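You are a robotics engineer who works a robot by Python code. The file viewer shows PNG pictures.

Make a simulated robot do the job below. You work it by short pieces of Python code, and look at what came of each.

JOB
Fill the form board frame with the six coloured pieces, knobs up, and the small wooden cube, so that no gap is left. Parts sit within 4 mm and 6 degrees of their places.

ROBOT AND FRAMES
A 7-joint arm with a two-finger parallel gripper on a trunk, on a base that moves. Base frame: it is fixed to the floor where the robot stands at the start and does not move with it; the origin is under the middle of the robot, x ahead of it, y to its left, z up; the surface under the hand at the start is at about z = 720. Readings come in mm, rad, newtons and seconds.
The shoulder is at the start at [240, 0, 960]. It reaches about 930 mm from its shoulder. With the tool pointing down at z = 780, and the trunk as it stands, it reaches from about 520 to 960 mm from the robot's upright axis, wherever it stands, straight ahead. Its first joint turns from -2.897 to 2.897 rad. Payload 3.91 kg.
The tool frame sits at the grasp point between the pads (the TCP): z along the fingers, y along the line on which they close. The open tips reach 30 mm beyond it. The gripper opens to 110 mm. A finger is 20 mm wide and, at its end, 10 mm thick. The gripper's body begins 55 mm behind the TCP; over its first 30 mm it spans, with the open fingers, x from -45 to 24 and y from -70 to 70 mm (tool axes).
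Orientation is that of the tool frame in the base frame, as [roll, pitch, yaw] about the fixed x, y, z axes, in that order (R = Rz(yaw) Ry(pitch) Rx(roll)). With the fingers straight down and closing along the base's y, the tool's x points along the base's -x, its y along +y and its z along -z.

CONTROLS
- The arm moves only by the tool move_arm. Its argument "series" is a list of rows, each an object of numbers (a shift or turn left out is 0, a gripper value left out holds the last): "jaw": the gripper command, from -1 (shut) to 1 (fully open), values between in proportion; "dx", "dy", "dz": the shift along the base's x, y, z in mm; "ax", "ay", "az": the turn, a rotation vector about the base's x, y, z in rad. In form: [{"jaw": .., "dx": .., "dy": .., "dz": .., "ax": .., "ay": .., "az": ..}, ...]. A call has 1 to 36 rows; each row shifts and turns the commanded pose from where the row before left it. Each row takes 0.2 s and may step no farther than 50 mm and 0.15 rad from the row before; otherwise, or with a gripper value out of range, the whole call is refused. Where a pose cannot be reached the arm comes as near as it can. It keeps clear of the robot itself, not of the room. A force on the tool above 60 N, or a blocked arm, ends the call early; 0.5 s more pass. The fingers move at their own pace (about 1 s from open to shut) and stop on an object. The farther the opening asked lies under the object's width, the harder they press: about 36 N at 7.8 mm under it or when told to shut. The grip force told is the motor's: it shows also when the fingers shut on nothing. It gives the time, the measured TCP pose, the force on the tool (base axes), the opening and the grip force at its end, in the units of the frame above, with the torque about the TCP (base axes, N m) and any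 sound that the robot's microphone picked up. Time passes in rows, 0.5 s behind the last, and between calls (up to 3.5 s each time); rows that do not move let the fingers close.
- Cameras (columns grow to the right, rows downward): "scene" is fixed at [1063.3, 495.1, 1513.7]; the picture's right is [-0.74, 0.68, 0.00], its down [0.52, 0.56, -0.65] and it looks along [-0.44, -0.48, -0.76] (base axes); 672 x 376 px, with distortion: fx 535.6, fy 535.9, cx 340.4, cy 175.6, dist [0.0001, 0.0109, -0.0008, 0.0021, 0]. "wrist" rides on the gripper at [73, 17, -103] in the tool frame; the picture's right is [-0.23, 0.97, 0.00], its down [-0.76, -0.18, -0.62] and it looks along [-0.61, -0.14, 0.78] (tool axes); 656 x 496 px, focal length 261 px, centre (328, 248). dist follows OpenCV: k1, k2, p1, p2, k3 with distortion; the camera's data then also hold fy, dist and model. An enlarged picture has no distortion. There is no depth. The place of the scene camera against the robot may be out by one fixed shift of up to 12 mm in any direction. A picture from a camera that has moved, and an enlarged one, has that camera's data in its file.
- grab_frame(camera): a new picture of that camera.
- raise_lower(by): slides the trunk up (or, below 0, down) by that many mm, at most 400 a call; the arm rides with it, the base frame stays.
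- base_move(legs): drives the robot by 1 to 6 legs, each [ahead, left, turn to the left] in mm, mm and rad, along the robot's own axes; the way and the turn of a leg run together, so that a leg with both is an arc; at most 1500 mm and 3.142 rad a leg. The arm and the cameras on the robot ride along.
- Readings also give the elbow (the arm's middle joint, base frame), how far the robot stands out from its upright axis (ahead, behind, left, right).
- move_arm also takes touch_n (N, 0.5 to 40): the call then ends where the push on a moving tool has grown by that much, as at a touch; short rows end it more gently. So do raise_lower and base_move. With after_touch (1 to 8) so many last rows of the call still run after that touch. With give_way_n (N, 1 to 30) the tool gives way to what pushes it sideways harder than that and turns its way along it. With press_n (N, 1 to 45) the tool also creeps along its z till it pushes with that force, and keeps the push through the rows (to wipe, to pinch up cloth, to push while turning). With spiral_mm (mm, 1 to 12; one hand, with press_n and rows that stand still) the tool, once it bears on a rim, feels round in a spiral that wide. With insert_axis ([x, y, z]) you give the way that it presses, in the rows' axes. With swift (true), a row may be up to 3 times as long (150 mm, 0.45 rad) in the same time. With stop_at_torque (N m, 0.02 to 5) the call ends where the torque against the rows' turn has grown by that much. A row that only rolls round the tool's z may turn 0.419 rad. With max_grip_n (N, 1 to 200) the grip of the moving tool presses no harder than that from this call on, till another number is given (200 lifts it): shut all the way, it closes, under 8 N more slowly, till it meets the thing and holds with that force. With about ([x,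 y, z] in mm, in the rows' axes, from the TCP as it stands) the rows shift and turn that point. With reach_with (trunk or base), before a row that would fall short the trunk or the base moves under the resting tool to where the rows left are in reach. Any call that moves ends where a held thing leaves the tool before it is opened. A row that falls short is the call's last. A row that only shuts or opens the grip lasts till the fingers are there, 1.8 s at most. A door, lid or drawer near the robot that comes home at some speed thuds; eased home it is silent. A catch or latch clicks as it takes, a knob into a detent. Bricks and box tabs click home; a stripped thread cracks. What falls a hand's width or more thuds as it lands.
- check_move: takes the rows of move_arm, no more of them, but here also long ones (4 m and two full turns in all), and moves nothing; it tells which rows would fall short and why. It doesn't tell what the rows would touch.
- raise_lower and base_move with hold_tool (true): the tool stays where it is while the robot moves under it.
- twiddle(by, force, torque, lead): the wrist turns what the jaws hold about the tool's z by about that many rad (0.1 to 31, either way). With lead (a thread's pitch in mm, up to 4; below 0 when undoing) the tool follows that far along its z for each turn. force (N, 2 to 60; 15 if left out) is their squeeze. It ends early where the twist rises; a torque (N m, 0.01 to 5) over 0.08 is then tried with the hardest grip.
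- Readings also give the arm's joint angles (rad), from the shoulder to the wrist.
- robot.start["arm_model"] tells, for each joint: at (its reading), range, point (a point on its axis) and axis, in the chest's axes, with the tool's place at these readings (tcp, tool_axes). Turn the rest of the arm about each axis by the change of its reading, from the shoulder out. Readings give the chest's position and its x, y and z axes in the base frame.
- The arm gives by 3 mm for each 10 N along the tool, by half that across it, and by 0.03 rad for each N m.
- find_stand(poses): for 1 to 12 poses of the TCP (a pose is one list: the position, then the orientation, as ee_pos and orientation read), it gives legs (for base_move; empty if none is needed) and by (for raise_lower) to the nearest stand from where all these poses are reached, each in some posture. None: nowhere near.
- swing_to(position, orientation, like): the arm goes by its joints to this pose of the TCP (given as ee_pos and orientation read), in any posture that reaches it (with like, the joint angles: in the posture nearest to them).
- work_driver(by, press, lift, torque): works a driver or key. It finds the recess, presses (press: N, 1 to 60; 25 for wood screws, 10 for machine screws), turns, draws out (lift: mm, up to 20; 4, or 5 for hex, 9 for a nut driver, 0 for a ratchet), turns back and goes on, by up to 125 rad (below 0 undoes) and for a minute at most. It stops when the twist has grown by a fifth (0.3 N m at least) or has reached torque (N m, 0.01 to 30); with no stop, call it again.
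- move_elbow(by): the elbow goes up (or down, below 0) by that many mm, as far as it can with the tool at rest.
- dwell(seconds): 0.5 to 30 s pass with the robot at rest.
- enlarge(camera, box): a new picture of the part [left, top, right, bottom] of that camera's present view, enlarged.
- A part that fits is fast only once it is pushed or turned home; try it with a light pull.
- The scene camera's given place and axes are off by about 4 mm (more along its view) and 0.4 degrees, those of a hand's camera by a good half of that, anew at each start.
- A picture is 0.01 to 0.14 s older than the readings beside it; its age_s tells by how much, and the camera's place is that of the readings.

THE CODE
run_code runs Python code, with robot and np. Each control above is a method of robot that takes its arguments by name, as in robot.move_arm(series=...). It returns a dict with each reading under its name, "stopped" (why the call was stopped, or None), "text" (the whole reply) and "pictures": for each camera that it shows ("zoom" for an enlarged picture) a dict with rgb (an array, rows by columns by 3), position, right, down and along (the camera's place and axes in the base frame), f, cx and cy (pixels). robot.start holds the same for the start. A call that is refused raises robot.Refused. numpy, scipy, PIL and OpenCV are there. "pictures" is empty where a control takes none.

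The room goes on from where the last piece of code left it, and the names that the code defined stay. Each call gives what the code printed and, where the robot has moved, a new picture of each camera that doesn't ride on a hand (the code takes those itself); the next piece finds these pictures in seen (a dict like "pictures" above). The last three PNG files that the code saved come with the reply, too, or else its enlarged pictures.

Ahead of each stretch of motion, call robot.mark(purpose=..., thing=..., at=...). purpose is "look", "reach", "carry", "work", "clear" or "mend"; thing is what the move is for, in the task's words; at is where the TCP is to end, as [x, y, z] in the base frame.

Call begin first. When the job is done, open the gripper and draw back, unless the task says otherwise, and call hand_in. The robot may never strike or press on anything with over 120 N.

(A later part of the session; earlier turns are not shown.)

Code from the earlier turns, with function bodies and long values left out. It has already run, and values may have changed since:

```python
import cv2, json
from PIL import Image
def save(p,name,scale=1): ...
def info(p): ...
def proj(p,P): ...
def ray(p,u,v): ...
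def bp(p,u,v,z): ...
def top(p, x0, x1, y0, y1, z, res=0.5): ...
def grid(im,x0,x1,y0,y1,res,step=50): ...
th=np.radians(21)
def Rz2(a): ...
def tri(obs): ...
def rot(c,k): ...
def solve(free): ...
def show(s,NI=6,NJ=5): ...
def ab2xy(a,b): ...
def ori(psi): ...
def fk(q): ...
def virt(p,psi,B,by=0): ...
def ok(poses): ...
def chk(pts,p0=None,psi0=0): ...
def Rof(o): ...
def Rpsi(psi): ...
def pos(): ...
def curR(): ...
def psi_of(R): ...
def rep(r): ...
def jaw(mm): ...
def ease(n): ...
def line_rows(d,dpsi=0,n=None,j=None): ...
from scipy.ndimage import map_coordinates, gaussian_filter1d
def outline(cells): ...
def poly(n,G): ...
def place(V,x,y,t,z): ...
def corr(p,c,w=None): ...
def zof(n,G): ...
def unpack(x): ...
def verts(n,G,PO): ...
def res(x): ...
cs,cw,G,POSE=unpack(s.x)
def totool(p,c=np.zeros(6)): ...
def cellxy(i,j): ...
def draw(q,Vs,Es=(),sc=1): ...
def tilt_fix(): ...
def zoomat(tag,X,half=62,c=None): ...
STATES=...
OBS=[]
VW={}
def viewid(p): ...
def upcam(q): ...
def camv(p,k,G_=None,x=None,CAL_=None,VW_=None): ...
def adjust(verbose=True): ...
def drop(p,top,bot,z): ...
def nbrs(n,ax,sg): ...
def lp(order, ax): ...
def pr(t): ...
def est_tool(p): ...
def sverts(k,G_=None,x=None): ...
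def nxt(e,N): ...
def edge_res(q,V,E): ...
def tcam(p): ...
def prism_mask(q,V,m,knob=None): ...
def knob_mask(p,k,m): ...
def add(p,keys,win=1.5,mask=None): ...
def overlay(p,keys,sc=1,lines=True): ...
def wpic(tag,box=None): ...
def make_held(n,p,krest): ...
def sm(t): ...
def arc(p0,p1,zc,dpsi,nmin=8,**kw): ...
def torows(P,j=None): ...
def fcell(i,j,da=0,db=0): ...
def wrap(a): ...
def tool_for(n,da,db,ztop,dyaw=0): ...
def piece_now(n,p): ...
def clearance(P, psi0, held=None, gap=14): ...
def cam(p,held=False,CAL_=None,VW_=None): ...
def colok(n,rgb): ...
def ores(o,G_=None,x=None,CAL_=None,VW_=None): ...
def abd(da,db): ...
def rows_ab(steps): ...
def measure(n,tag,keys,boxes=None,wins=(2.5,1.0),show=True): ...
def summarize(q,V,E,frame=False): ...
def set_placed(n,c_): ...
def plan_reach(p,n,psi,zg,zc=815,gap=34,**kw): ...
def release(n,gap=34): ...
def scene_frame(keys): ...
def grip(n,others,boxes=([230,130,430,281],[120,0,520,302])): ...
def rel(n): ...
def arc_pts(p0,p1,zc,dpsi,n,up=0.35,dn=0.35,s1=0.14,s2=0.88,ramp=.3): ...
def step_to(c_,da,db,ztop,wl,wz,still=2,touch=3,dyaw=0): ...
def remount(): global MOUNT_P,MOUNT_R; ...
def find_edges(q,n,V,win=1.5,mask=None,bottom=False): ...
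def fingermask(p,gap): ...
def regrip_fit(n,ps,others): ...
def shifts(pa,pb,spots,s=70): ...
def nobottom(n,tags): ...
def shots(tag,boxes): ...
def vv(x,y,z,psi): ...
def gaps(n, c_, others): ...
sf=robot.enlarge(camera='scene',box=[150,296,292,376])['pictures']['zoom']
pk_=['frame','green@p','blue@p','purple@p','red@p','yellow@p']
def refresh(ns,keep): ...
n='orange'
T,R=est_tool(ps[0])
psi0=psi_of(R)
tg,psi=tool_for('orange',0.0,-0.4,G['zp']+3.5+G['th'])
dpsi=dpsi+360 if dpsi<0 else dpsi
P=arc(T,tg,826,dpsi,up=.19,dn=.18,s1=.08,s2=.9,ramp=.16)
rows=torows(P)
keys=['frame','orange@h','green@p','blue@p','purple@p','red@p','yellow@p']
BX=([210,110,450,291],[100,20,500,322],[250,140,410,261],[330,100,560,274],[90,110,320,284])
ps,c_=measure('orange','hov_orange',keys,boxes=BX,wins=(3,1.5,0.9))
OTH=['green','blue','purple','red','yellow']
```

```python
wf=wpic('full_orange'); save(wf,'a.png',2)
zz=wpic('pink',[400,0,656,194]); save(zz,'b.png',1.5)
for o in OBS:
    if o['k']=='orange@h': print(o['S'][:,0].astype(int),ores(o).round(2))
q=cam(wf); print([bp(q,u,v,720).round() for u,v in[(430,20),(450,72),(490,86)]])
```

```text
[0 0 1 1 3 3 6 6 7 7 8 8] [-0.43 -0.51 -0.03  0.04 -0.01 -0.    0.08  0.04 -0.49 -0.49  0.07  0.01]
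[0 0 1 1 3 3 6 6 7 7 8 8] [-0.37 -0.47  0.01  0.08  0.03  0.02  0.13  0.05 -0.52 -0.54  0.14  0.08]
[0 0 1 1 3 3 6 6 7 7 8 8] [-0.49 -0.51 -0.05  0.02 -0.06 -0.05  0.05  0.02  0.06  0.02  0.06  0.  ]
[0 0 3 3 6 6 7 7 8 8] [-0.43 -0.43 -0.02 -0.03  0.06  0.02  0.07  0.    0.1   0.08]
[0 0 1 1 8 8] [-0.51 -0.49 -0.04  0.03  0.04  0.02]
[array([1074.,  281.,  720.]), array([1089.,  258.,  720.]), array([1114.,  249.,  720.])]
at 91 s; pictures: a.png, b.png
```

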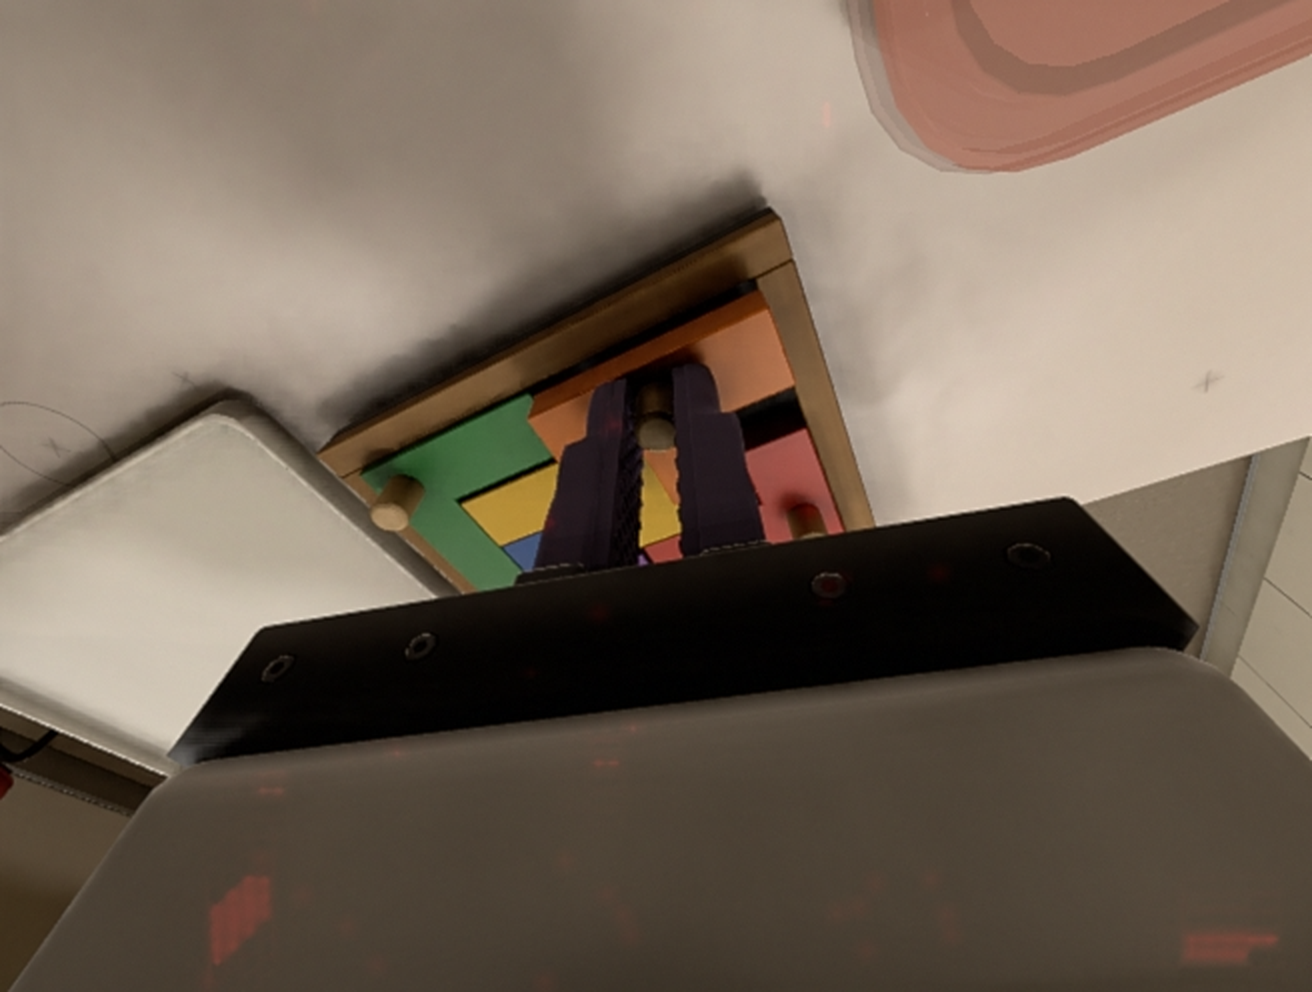

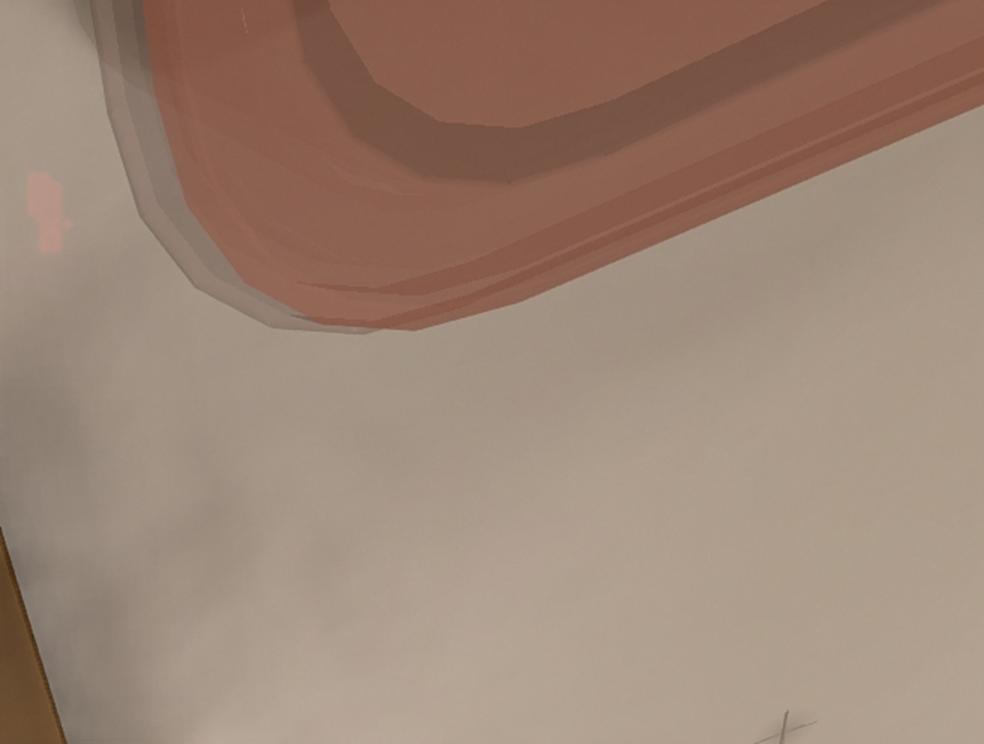

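```python
def dropedges(k,es):
    for o in OBS:
        if o['k']==k: o['S']=o['S'][~np.isin(o['S'][:,0],es)]; o.pop('J',None)
    OBS[:]=[o for o in OBS if len(o['S'])]
def clean():
    dropedges('orange@h',[0,7])
    for o in OBS:
        if o['k']=='frame' and 'orange' in o['p'].get('tag',''): o['S']=o['S'][o['S'][:,4]<0]; o.pop('J',None)
    OBS[:]=[o for o in OBS if len(o['S'])]; adjust(False); c_=piece_now('orange',ps[0]); print({k:np.round(v,2) for k,v in c_.items()},STATES['orange@h']['x'].round(2)); print(gaps('orange',c_,OTH)); return c_
c_=clean()
r=step_to(c_,-0.3,-0.6,G['zf']+1.5+14.1,[.6,.4,0,0,0],[.05,.2,.3,.3,.15])
ps,c_=measure('orange','orange2',keys,boxes=BX,wins=(2.5,0.9)); c_=clean()
```

```text
{'da': np.float64(0.87), 'db': np.float64(0.44), 'ztop': np.float64(763.53), 'dyaw': np.float64(0.06), 'tilt': array([ 0.43, -0.35]), 'T': array([1015.5 ,  205.55,  795.9 ]), 'X': array([1015.13,  204.75,  763.53])} [ 9.200e-01 -5.100e-01 -7.700e+01 -3.236e+01  3.600e-01  5.000e-02]
{'+a wall': -0.17, '-a green': 1.96, '-a yellow': 2.75, '+b wall': 0.25, '-b yellow': 2.35}
step [-1.17 -1.04 -8.08  0.  ]
t 92.9 pos [1013.2, 204.2, 787.9] psi -81.85 tilt [ 0.3  -0.11] F [-0.7, 0.7, -0.2] T [0.01, 0.03, 0.01] gap 11.1 grip 35.7 elbow [705.2, 14.7, 987.1] q [0.721, 1.632, -1.59, 1.061, -1.504, 1.581, -1.065] stopped None
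   ['mean force: [-0.5, 0.22, -0.56]', "joints allow a turn about the tool's z of: [4.014, -1.92]"]
{'da': 0.18, 'db': -0.28, 'ztop': 756.01, 'dyaw': 0.03, 'tilt': [0.56, -0.25], 'T': [1015.1, 204.76, 788.47], 'X': [1014.71, 203.88, 756.01]} held [  1.    -0.53 -77.02 -32.45   0.29   0.19]
view [ 0.19 -1.02  0.16 -0.04  0.    0.08] cw [-0.16  1.54  1.45 -0.02 -0.12 -0.  ] frame [955.87  71.55  21.16] {'pitch': 25.61, 'inset': 0.35, 'cinset': 0.4, 'finset': -0.38, 'zt': 738.11, 'zf': 739.89, 'zc': 744.55, 'zp': 745.18, 'fb': -0.22, 'ffb': 0.12, 'th': 14.3, 'cth': 25.2}
{'da': np.float64(0.03), 'db': np.float64(-0.31), 'ztop': np.float64(755.92), 'dyaw': np.float64(0.06), 'tilt': array([ 0.42, -0.34]), 'T': array([1015.  ,  204.63,  788.3 ]), 'X': array([1014.61,  203.82,  755.92])} [ 9.300e-01 -5.200e-01 -7.699e+01 -3.237e+01  3.600e-01  5.000e-02]
{'+a wall': 0.68, '-a green': 1.11, '-a yellow': 1.92, '+b wall': 0.99, '-b yellow': 1.59}
at 93 s; pictures: scene, a.png
```

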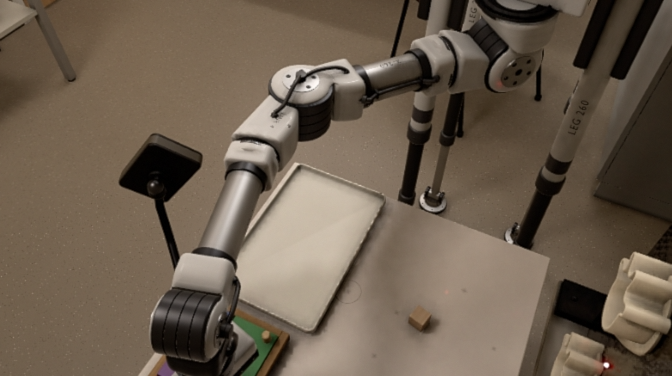

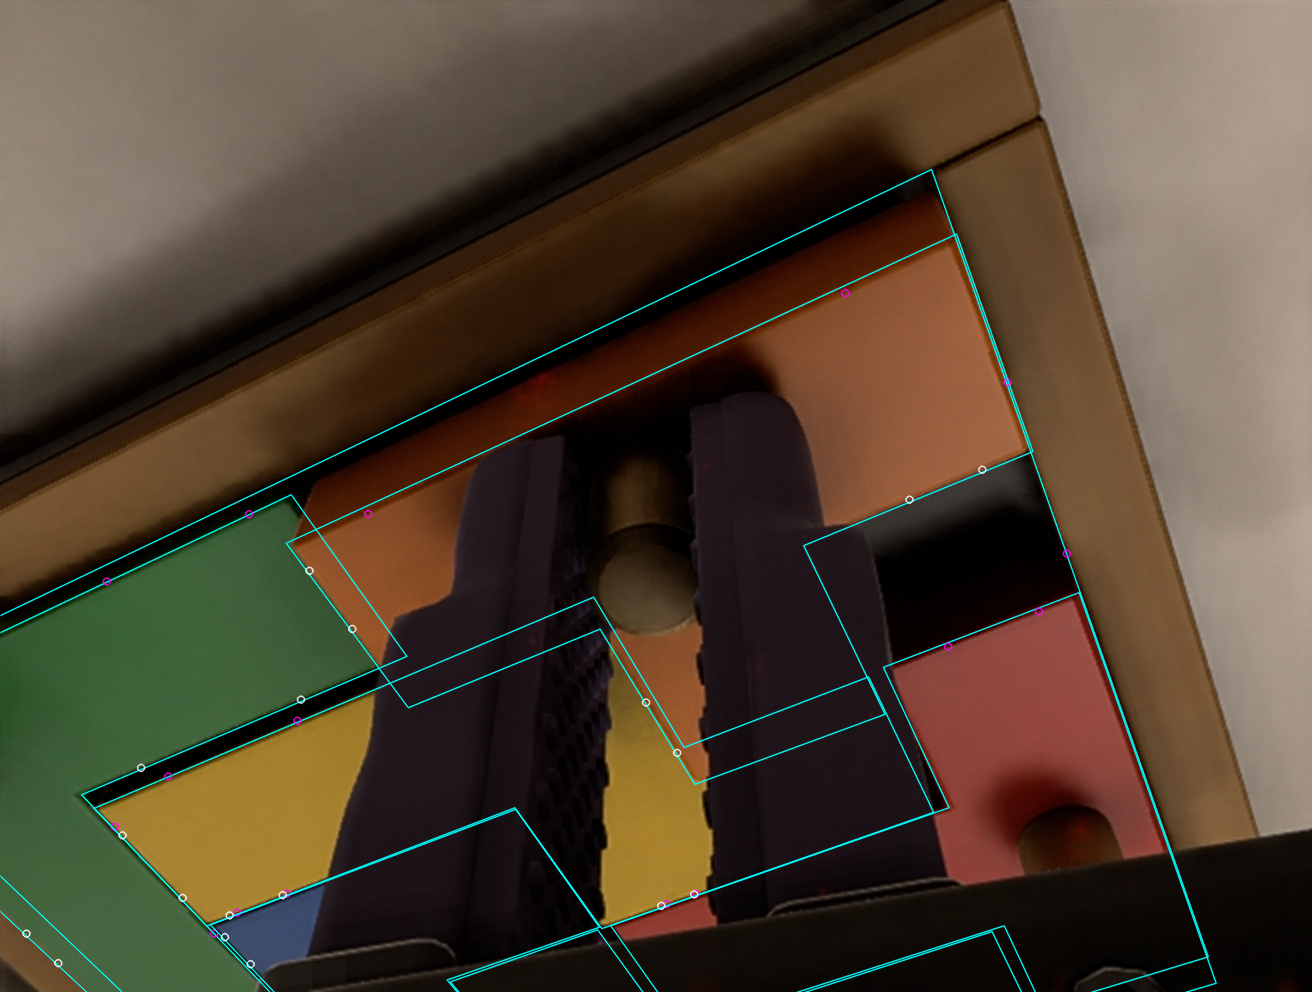

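```python
Zd=G['zp']+0.3-c_['ztop']
steps=[(-0.45,0,0.1*Zd),(-0.1,0,.2*Zd),(0,0,.27*Zd),(-0.1,0.3,.25*Zd),(-0.3,0.6,.14*Zd),(-0.2,0.4,.04*Zd)]
r=rep(robot.move_arm(series=rows_ab(steps)+[dict()]*2,touch_n=4))
ps,c_=measure('orange','orange3',keys,boxes=BX,wins=(2.5,0.9)); c_=clean()
```

```text
t 94.7 pos [1012.1, 205.5, 778.0] psi -81.85 tilt [ 0.3  -0.11] F [0.1, 1.3, 0.4] T [0.02, 0.02, 0.03] gap 11.1 grip 35.6 elbow [703.6, 12.0, 982.7] q [0.726, 1.618, -1.599, 1.073, -1.511, 1.566, -1.058] stopped None
   ['mean force: [-0.31, -0.05, -0.44]', "joints allow a turn about the tool's z of: [4.014, -1.92]"]
{'da': -1.14, 'db': 0.81, 'ztop': 745.51, 'dyaw': 0.1, 'tilt': [0.54, -0.29], 'T': [1013.66, 205.22, 777.94], 'X': [1013.16, 204.41, 745.51]} held [  0.96  -0.56 -76.94 -32.43   0.45   0.08]
view [-0.84  0.12 -0.7   0.04 -0.01 -0.02] cw [-0.2   1.53  1.45 -0.03 -0.12  0.01] frame [955.91  71.54  21.14] {'pitch': 25.62, 'inset': 0.35, 'cinset': 0.4, 'finset': -0.36, 'zt': 738.12, 'zf': 739.83, 'zc': 744.56, 'zp': 745.21, 'fb': -0.19, 'ffb': 0.19, 'th': 14.3, 'cth': 25.21}
{'da': np.float64(-1.01), 'db': np.float64(0.81), 'ztop': np.float64(745.59), 'dyaw': np.float64(0.01), 'tilt': array([ 0.49, -0.19]), 'T': array([1013.73,  205.23,  777.98]), 'X': array([1013.27,  204.47,  745.59])} [ 9.300e-01 -5.100e-01 -7.699e+01 -3.239e+01  3.500e-01  4.000e-02]
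{'+a wall': 1.72, '-a green': 0.09, '-a yellow': 0.82, '+b wall': -0.1, '-b yellow': 2.7}
at 95 s; pictures: scene, a.png
```

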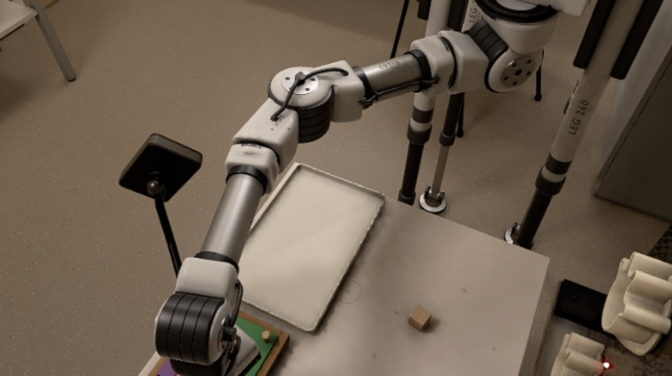

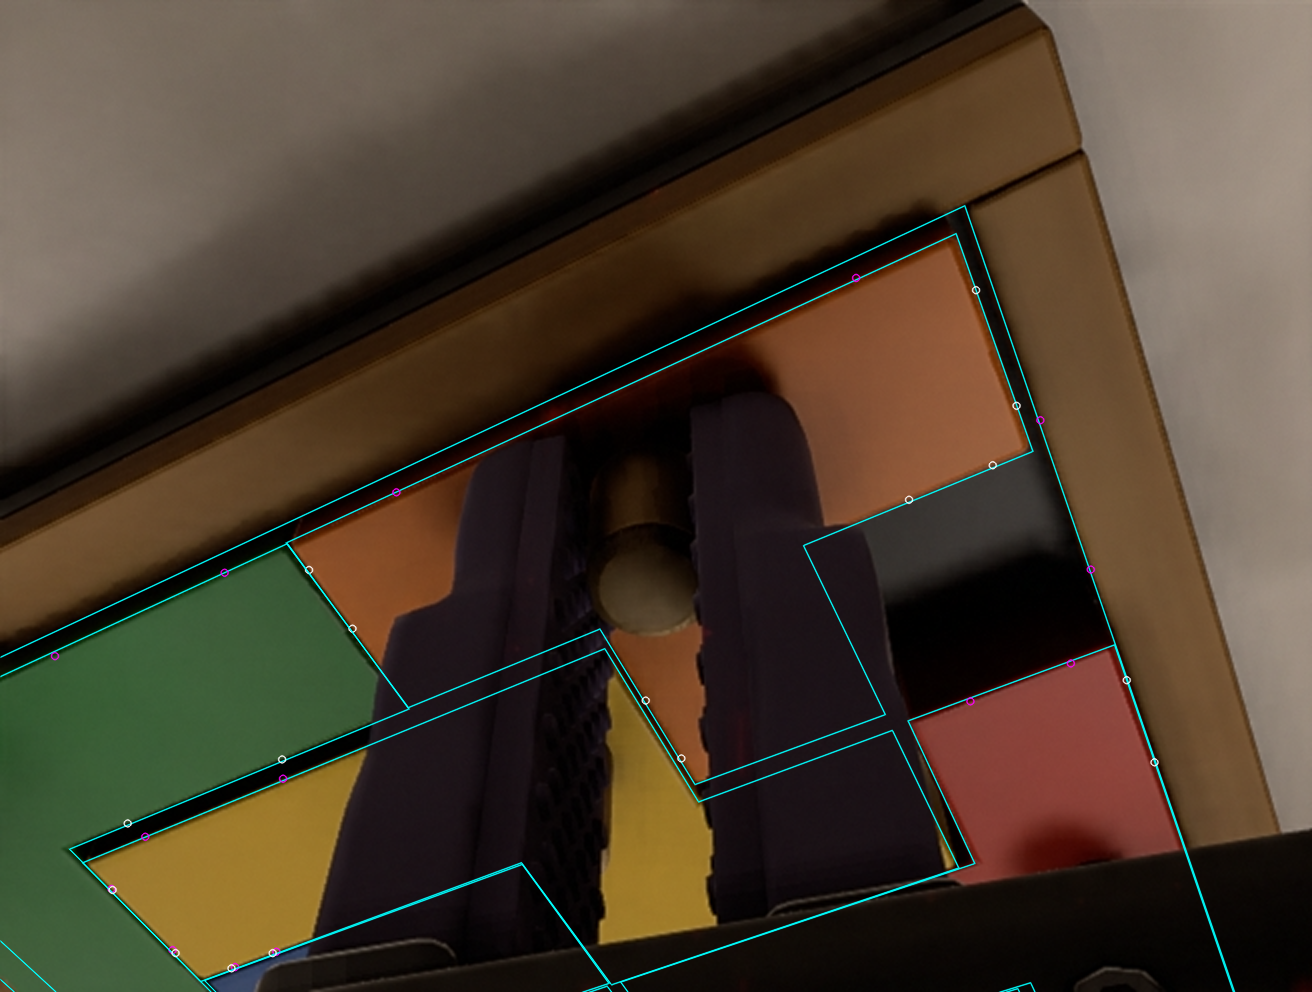

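```python
set_placed('orange',c_)
zz2=wpic('pink2',[400,0,656,194]); save(zz2,'b.png',1.5)
g1=cv2.cvtColor(zz['rgb'],cv2.COLOR_RGB2GRAY); g2=cv2.cvtColor(zz2['rgb'],cv2.COLOR_RGB2GRAY)
q1,q2=cam(zz),cam(zz2)
H,W=g1.shape; m=(zz['rgb'][...,0].astype(int)-zz['rgb'][...,1]>28); vs,us=np.nonzero(cv2.dilate(m.astype(np.uint8),np.ones((15,15)))); k=np.random.default_rng(0).choice(len(us),6000); us,vs=us[k],vs[k]
D=q1['along']+((us+.5-q1['cx'])/q1['f'])[:,None]*q1['right']+((vs+.5-q1['cy'])/q1['f'])[:,None]*q1['down']
for z in range(720,840,10):
    X=q1['position']+D*((z-q1['position'][2])/D[:,2])[:,None]; uv=proj(q2,X); ok_=(uv[:,0]>1)&(uv[:,0]<W-2)&(uv[:,1]>1)&(uv[:,1]<H-2)
    print(z,round(np.corrcoef(g1[vs,us][ok_],map_coordinates(g2.astype(float),[uv[ok_,1]-.5,uv[ok_,0]-.5],order=1))[0,1],2),end='; ')
print(); print(STATES['cube']['x'],G['zc'])
rows,tg=plan_reach(ps[0],'cube',STATES['cube']['x'][2]-90,G['zc']-8.5+30,nmin=15,zc=815,gap=44)
```

```text
720 0.55; 730 0.56; 740 0.6; 750 0.66; 760 0.7; 770 0.69; 780 0.7; 790 0.77; 800 0.85; 810 0.75; 820 0.61; 830 0.51; 
[718.64531332 296.5328229    7.02001614] 744.5526473186632
17 {'orange': 2.8, 'green': 23.8, 'orange knob': 14.3, 'cube': 38.7}
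every row is in reach
at 95 s; pictures: scene, b.png
```

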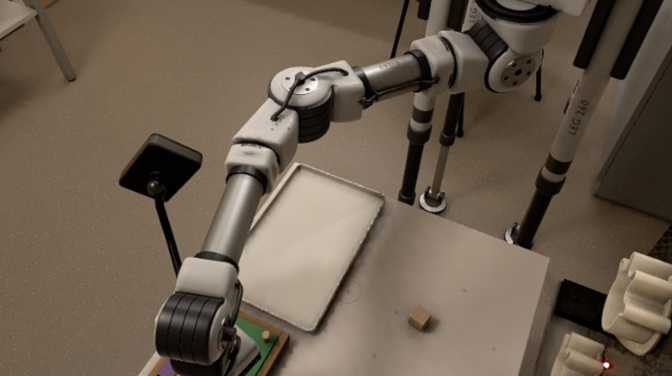

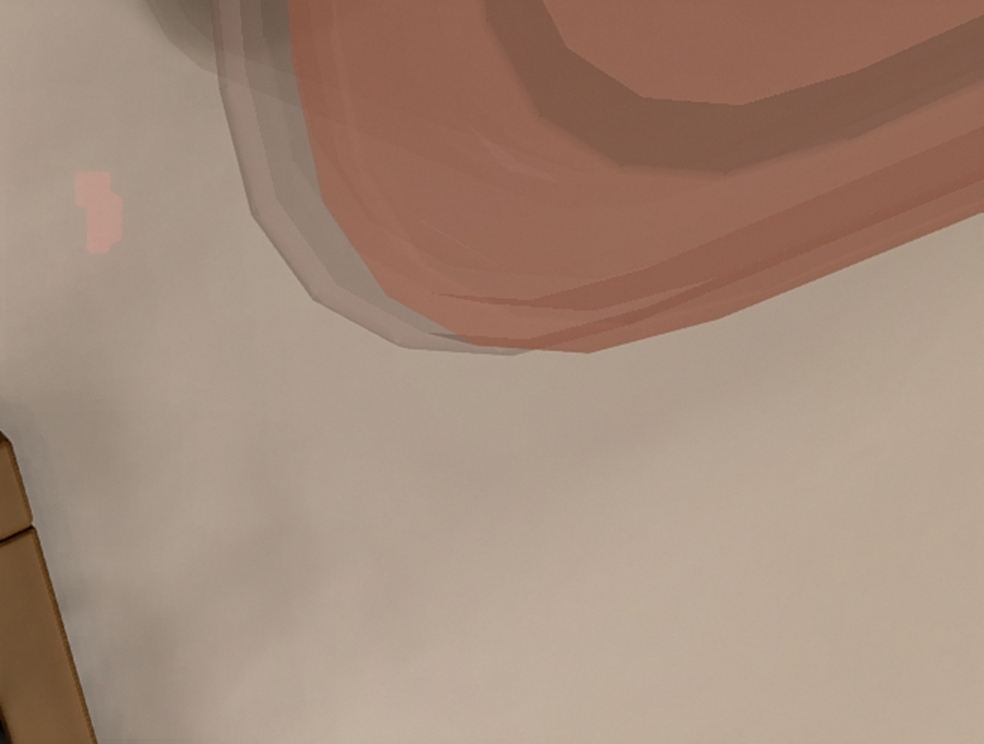

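```python
print([(Rz2(-th)@bp(q2,u/1.5,v/1.5,800)[:2]).round() for u,v in[(215,0),(252,214),(400,347),(590,352),(984,212)]],'cube place',(Rz2(-th)@fcell(5,3)).round())
for i,r_ in enumerate(rows):
    if i==6: r_['jaw']=jaw(46)
robot.mark(purpose='reach',thing='wooden cube',at=[float(v) for v in tg])
r=rep(robot.move_arm(series=[dict(jaw=jaw(32))]+rows+[dict()]))
keys=['cube']
ps,_=measure(None,'at_cube',keys,boxes=([250,140,410,261],[200,110,460,307]),wins=(3.5,1.0))
T,R=est_tool(ps[0]); print('tool',T.round(2),psi_of(R),'target',tg.round(2),'cube',STATES['cube']['x'].round(2))
sf=robot.enlarge(camera='scene',box=[150,296,292,376])['pictures']['zoom']; save(sf,'b.png',2)
```

```text
[array([1080., -113.]), array([1080., -125.]), array([1089., -137.]), array([1101., -143.]), array([1123., -145.])] cube place [1046. -199.]
t 98.9 pos [717.7, 297.2, 766.1] psi -82.83 tilt [-0.1   0.31] F [0.1, 0.1, 0.1] T [0.03, -0.03, 0.03] gap 46.3 grip 0.0 elbow [672.5, -61.0, 995.6] q [0.953, 1.656, -1.587, 2.18, -1.504, 1.51, -0.162] stopped None
   ["joints allow a turn about the tool's z of: [3.142, -2.793]"]
view [-0.09  0.36  0.79  0.02  0.01 -0.  ] cw [-0.19  1.53  1.43 -0.02 -0.12  0.  ] frame [955.91  71.53  21.15] {'pitch': 25.62, 'inset': 0.35, 'cinset': 0.42, 'finset': -0.37, 'zt': 738.1, 'zf': 739.86, 'zc': 744.54, 'zp': 745.19, 'fb': -0.2, 'ffb': 0.16, 'th': 14.29, 'cth': 25.23}
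tool [719.27 297.28 767.19] -82.96169272994952 target [718.65 296.53 766.05] cube [718.65 296.48   7.04]
at 99 s; pictures: scene, a.png, b.png
```

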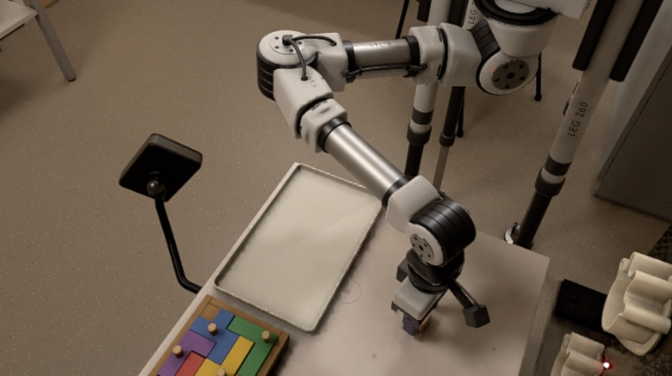

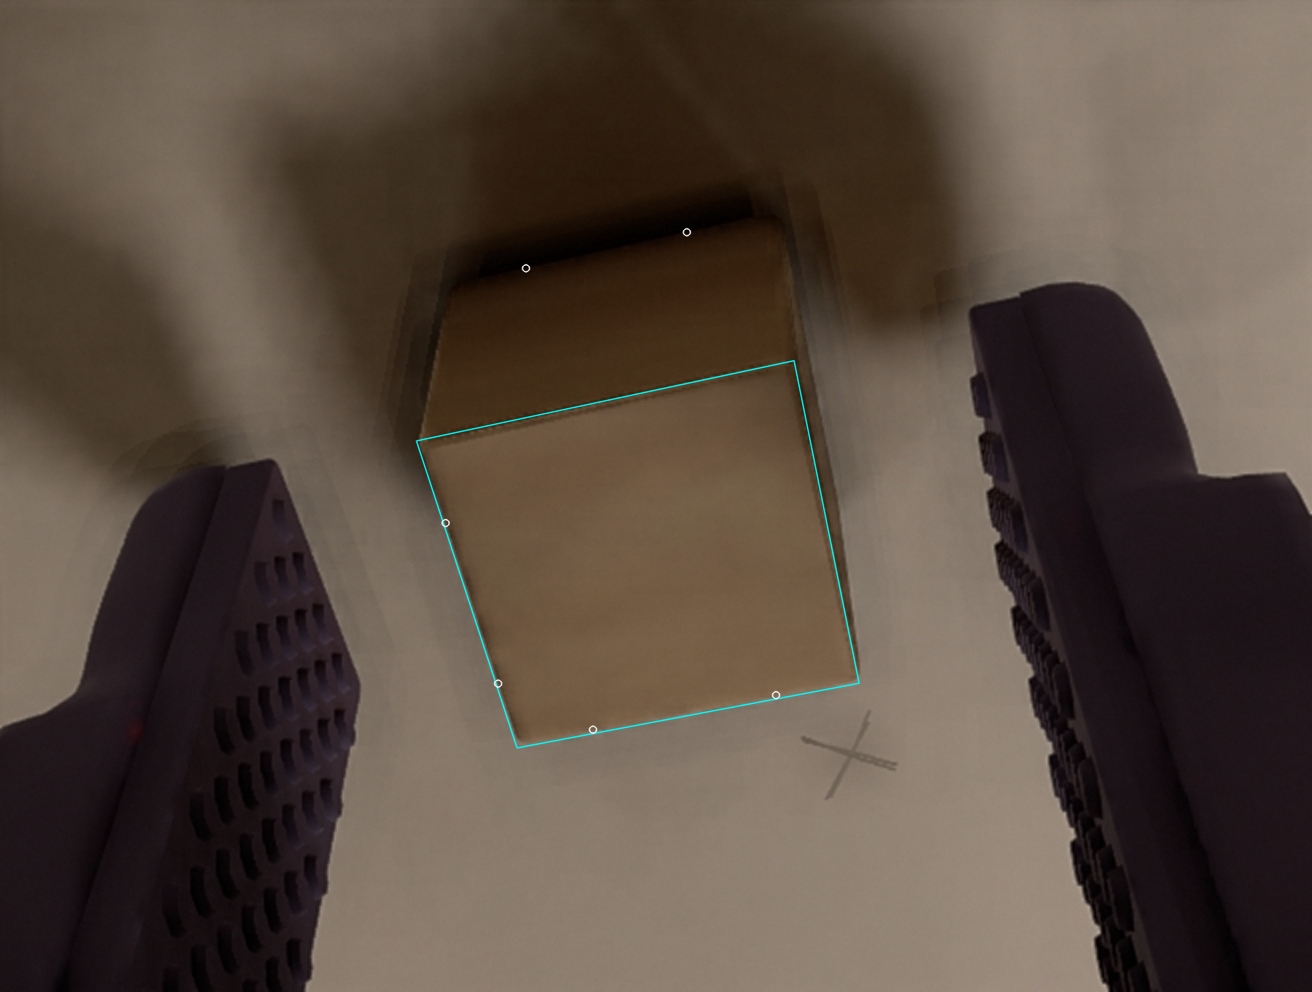

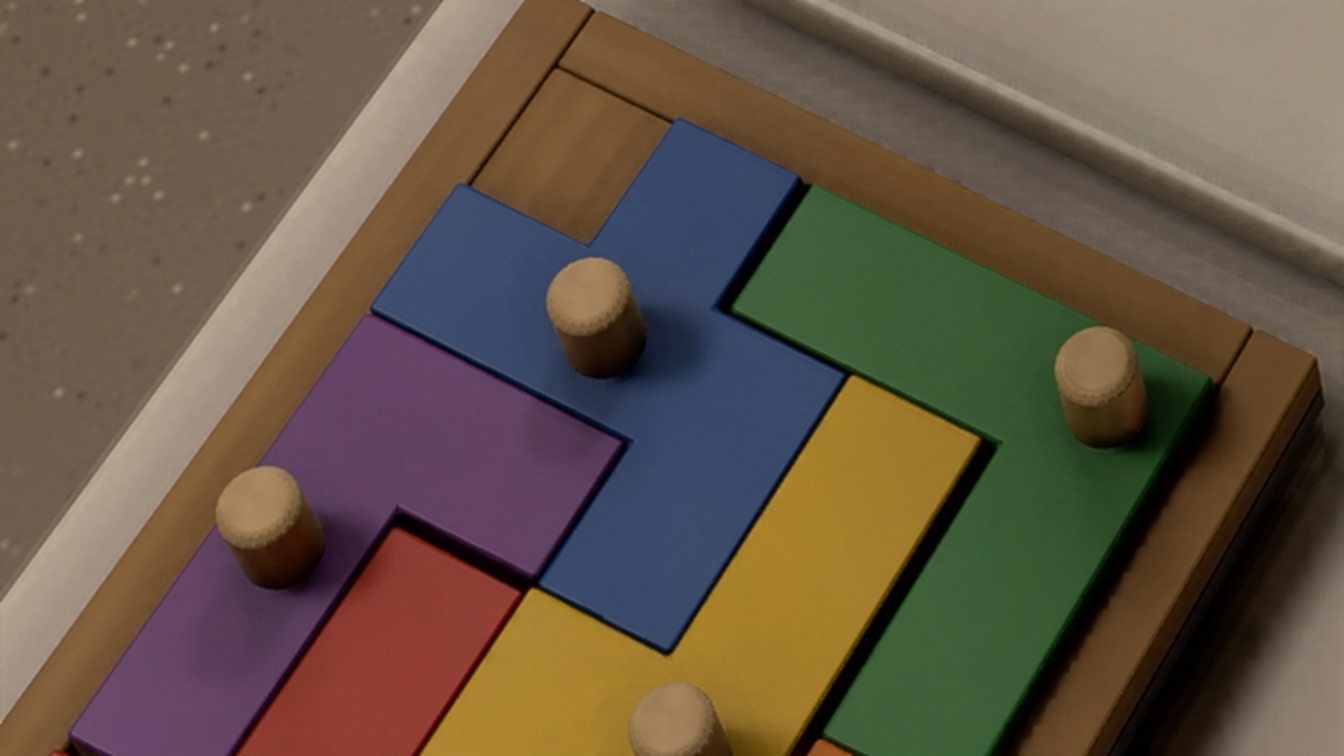

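```python
r=rep(robot.move_arm(series=[dict(dz=-0.7,jaw=-1),dict(),dict(),dict(),dict(),dict()]))
n='cube'; STATES[n+'@g']=dict(name=n,held=False,x=STATES[n]['x'].copy(),z='zc')
ps=shots('grip_cube',([250,140,410,261],[200,110,460,307]))
def fingermask(p,gap):
    q=tcam(p); m=np.zeros(p['rgb'].shape[:2],np.uint8)
    for sg in(-1,1):
        for (z0,z1,t,w) in [(-30.3,-10,10.6,10.2),(-7,60,15.5,10.6)]:
            P=np.array([(x,sg*y,z) for x in(-w,w) for y in(gap/2+0.2,gap/2+t) for z in(z0,z1)])
            cv2.fillConvexPoly(m,cv2.convexHull(np.int32(proj(q,P))),1)
    B=np.array([(95,314),(536,248),(660,300),(660,500),(60,500)],float); B=(B-[328,248])/260.8*p['f']+[p['cx'],p['cy']]
    cv2.fillPoly(m,[np.int32(B)],1); return m>0
VW.setdefault(viewid(ps[0]),np.zeros(6))
regrip_fit('cube',ps,[])
```

```text
t 100.9 pos [717.1, 297.6, 765.3] psi -82.83 tilt [-0.1   0.31] F [-0.6, 0.2, -0.2] T [0.02, -0.01, 0.02] gap 23.8 grip 35.7 elbow [671.8, -60.8, 992.1] q [0.953, 1.655, -1.588, 2.18, -1.506, 1.508, -0.162] stopped None
   ['mean force: [-0.03, -0.09, 0.46]', "joints allow a turn about the tool's z of: [3.142, -2.793]"]
[718.65 296.48   7.04] [722.84 297.02   7.28] [29.73  3.87  0.38]
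held [  0.56   4.5   90.15 -21.4    0.36  -0.14] tool [718.45 296.98 765.92] -82.87
at 101 s; pictures: scene, a.png
```

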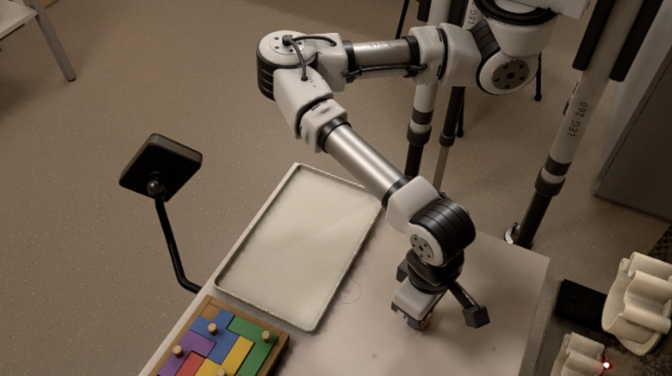

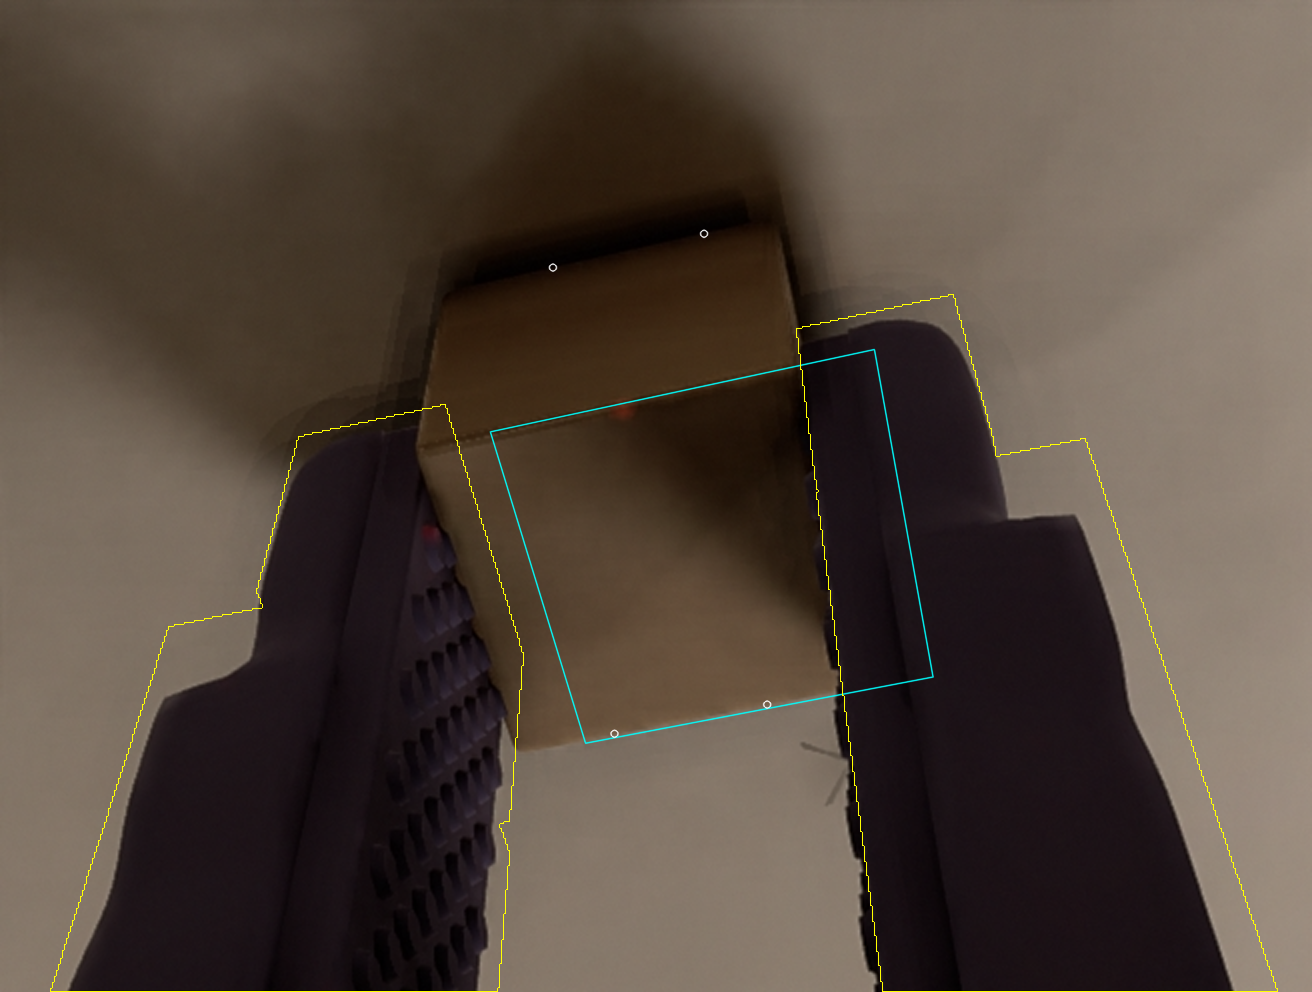

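```python
OBS[:]=[o for o in OBS if o['k']!='cube@g']
h=STATES['cube@h']; h['x'][1]=-0.52; h['x'][2]=90.05; h['x'][4:]=[0.1,-0.1]; h['prior']=(h['x'].copy(),np.array([.3,.1,.2,.3,.2,.3]))
q,V=camv(ps[0],'cube@h'); Image.fromarray(draw(q,[V[:4],V[4:]],sc=2)).save('a.png')
T,R=est_tool(ps[0]); psi0=psi_of(R)
tg,psi=tool_for('cube',-0.4,0.05,G['zp']+4+25.0); dpsi=wrap(psi-psi0); print(tg,psi,dpsi)
P=arc(T,tg,826,dpsi,nmin=14,up=.3,dn=.26,s1=.1,s2=.86,ramp=.25); print(len(P),clearance(P,psi0,'cube',25)); rows=torows(P); print(robot.check_move(series=rows)['text'])
```

```text
[1047.52965695  190.04203969  795.57985571] -68.89750358040821 13.969706437787181
15 {'orange': 3.8, 'green': 34.2, 'orange knob': 13.5, 'yellow': 3.8, 'red': 3.8}
every row is in reach
at 101 s; pictures: scene, a.png
```

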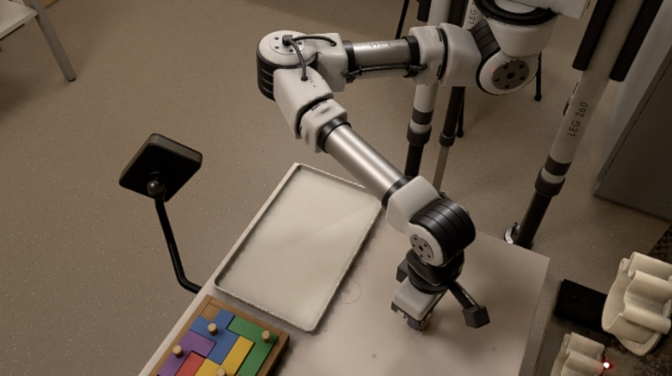

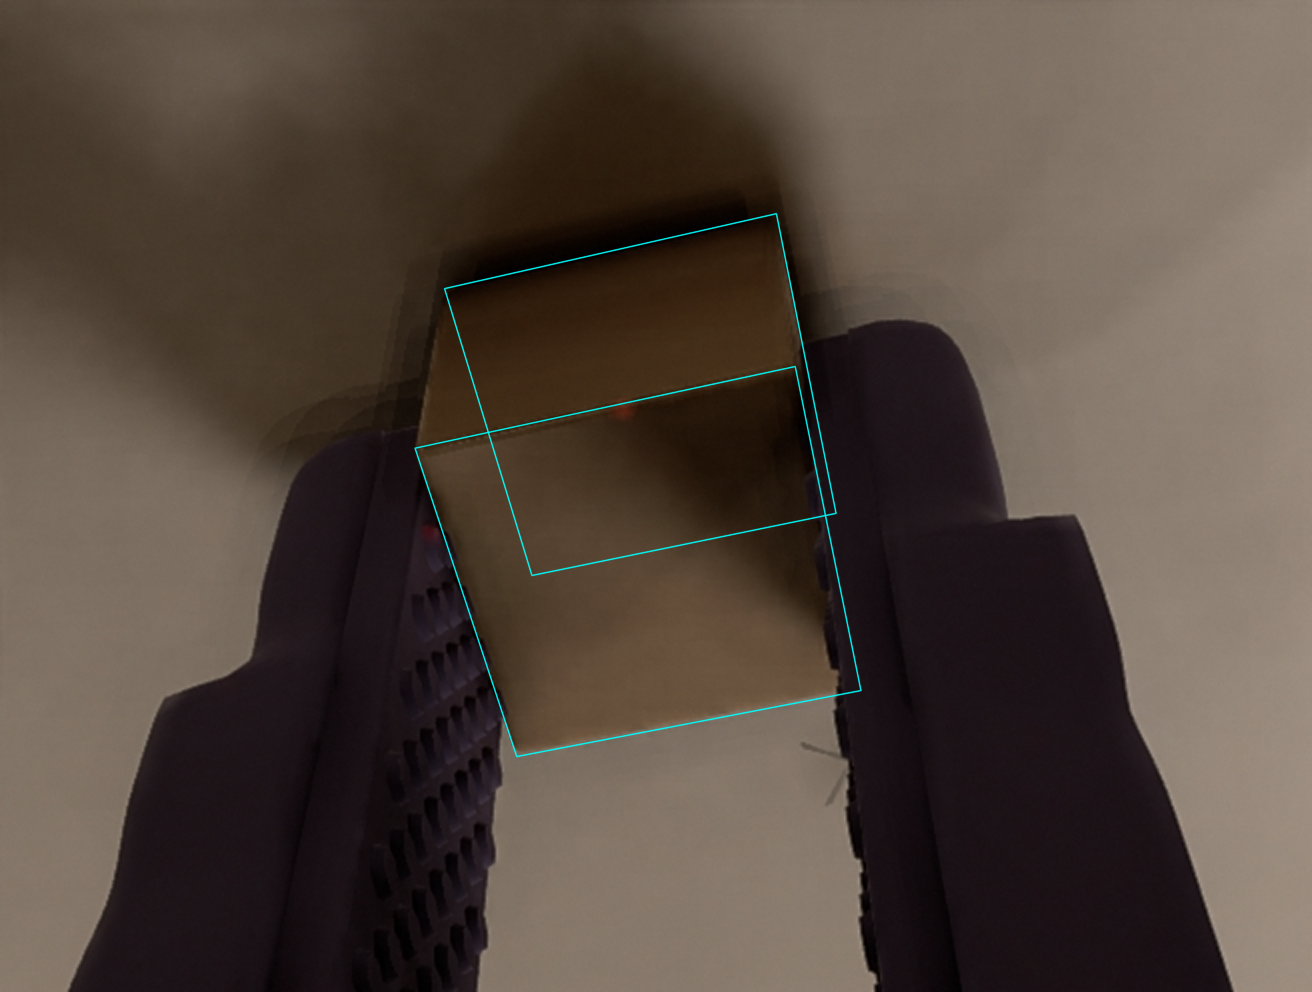

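```python
robot.mark(purpose='carry',thing='wooden cube',at=[float(tg[0]),float(tg[1]),777.5])
r=rep(robot.move_arm(series=rows+[dict()]*3))
keys=['frame','cube@h','green@p','blue@p','purple@p','red@p','yellow@p','orange@p']; OTH=OTH+['orange']
BX=([220,120,450,294],[100,20,500,322],[330,100,560,274],[90,110,320,284])
ps,c_=measure('cube','hov_cube',keys,boxes=BX,wins=(3,1.5,0.9))
print([rel(n) for n in OTH]); Image.fromarray(overlay(ps[1],keys,2)).save('b.png'); print(gaps('cube',c_,OTH))
```

```text
t 104.4 pos [1045.9, 188.3, 793.5] psi -68.96 tilt [0.08 0.43] F [0.2, 0.1, -0.3] T [0.0, 0.03, -0.02] gap 23.8 grip 36.3 elbow [714.9, 47.2, 985.8] q [0.623, 1.637, -1.588, 0.808, -1.504, 1.613, -1.442] stopped None
   ['mean force: [0.12, 0.04, -0.37]', "joints allow a turn about the tool's z of: [4.363, -1.571]"]
{'da': -1.19, 'db': -1.05, 'ztop': 772.55, 'dyaw': -0.04, 'tilt': [0.14, 0.68], 'T': [1047.49, 188.75, 793.77], 'X': [1046.92, 188.09, 772.55]} held [ 5.400e-01 -5.200e-01  9.006e+01 -2.123e+01  1.000e-01  5.000e-02]
view [ 0.2  -0.99 -0.85 -0.02  0.15  0.07] cw [-0.16  1.53  1.45 -0.02 -0.13 -0.02] frame [955.95  71.6   21.16] {'pitch': 25.62, 'inset': 0.34, 'cinset': 0.39, 'finset': -0.43, 'zt': 738.1, 'zf': 739.92, 'zc': 744.49, 'zp': 745.21, 'fb': -0.18, 'ffb': 0.08, 'th': 14.29, 'cth': 25.15}
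[array([-0.52,  0.59, -0.01]), array([-0.64, -0.61, -0.08]), array([-0.96, -0.53,  0.23]), array([ 0.2 , -0.72, -0.04]), array([-1.28, -1.11,  0.2 ]), array([-1.3 ,  0.57,  0.18])]
{'+a wall': 2.0, '-a orange': 0.7, '+b orange': 2.37, '-b red': 0.4}
at 104 s; pictures: scene, a.png, b.png
```

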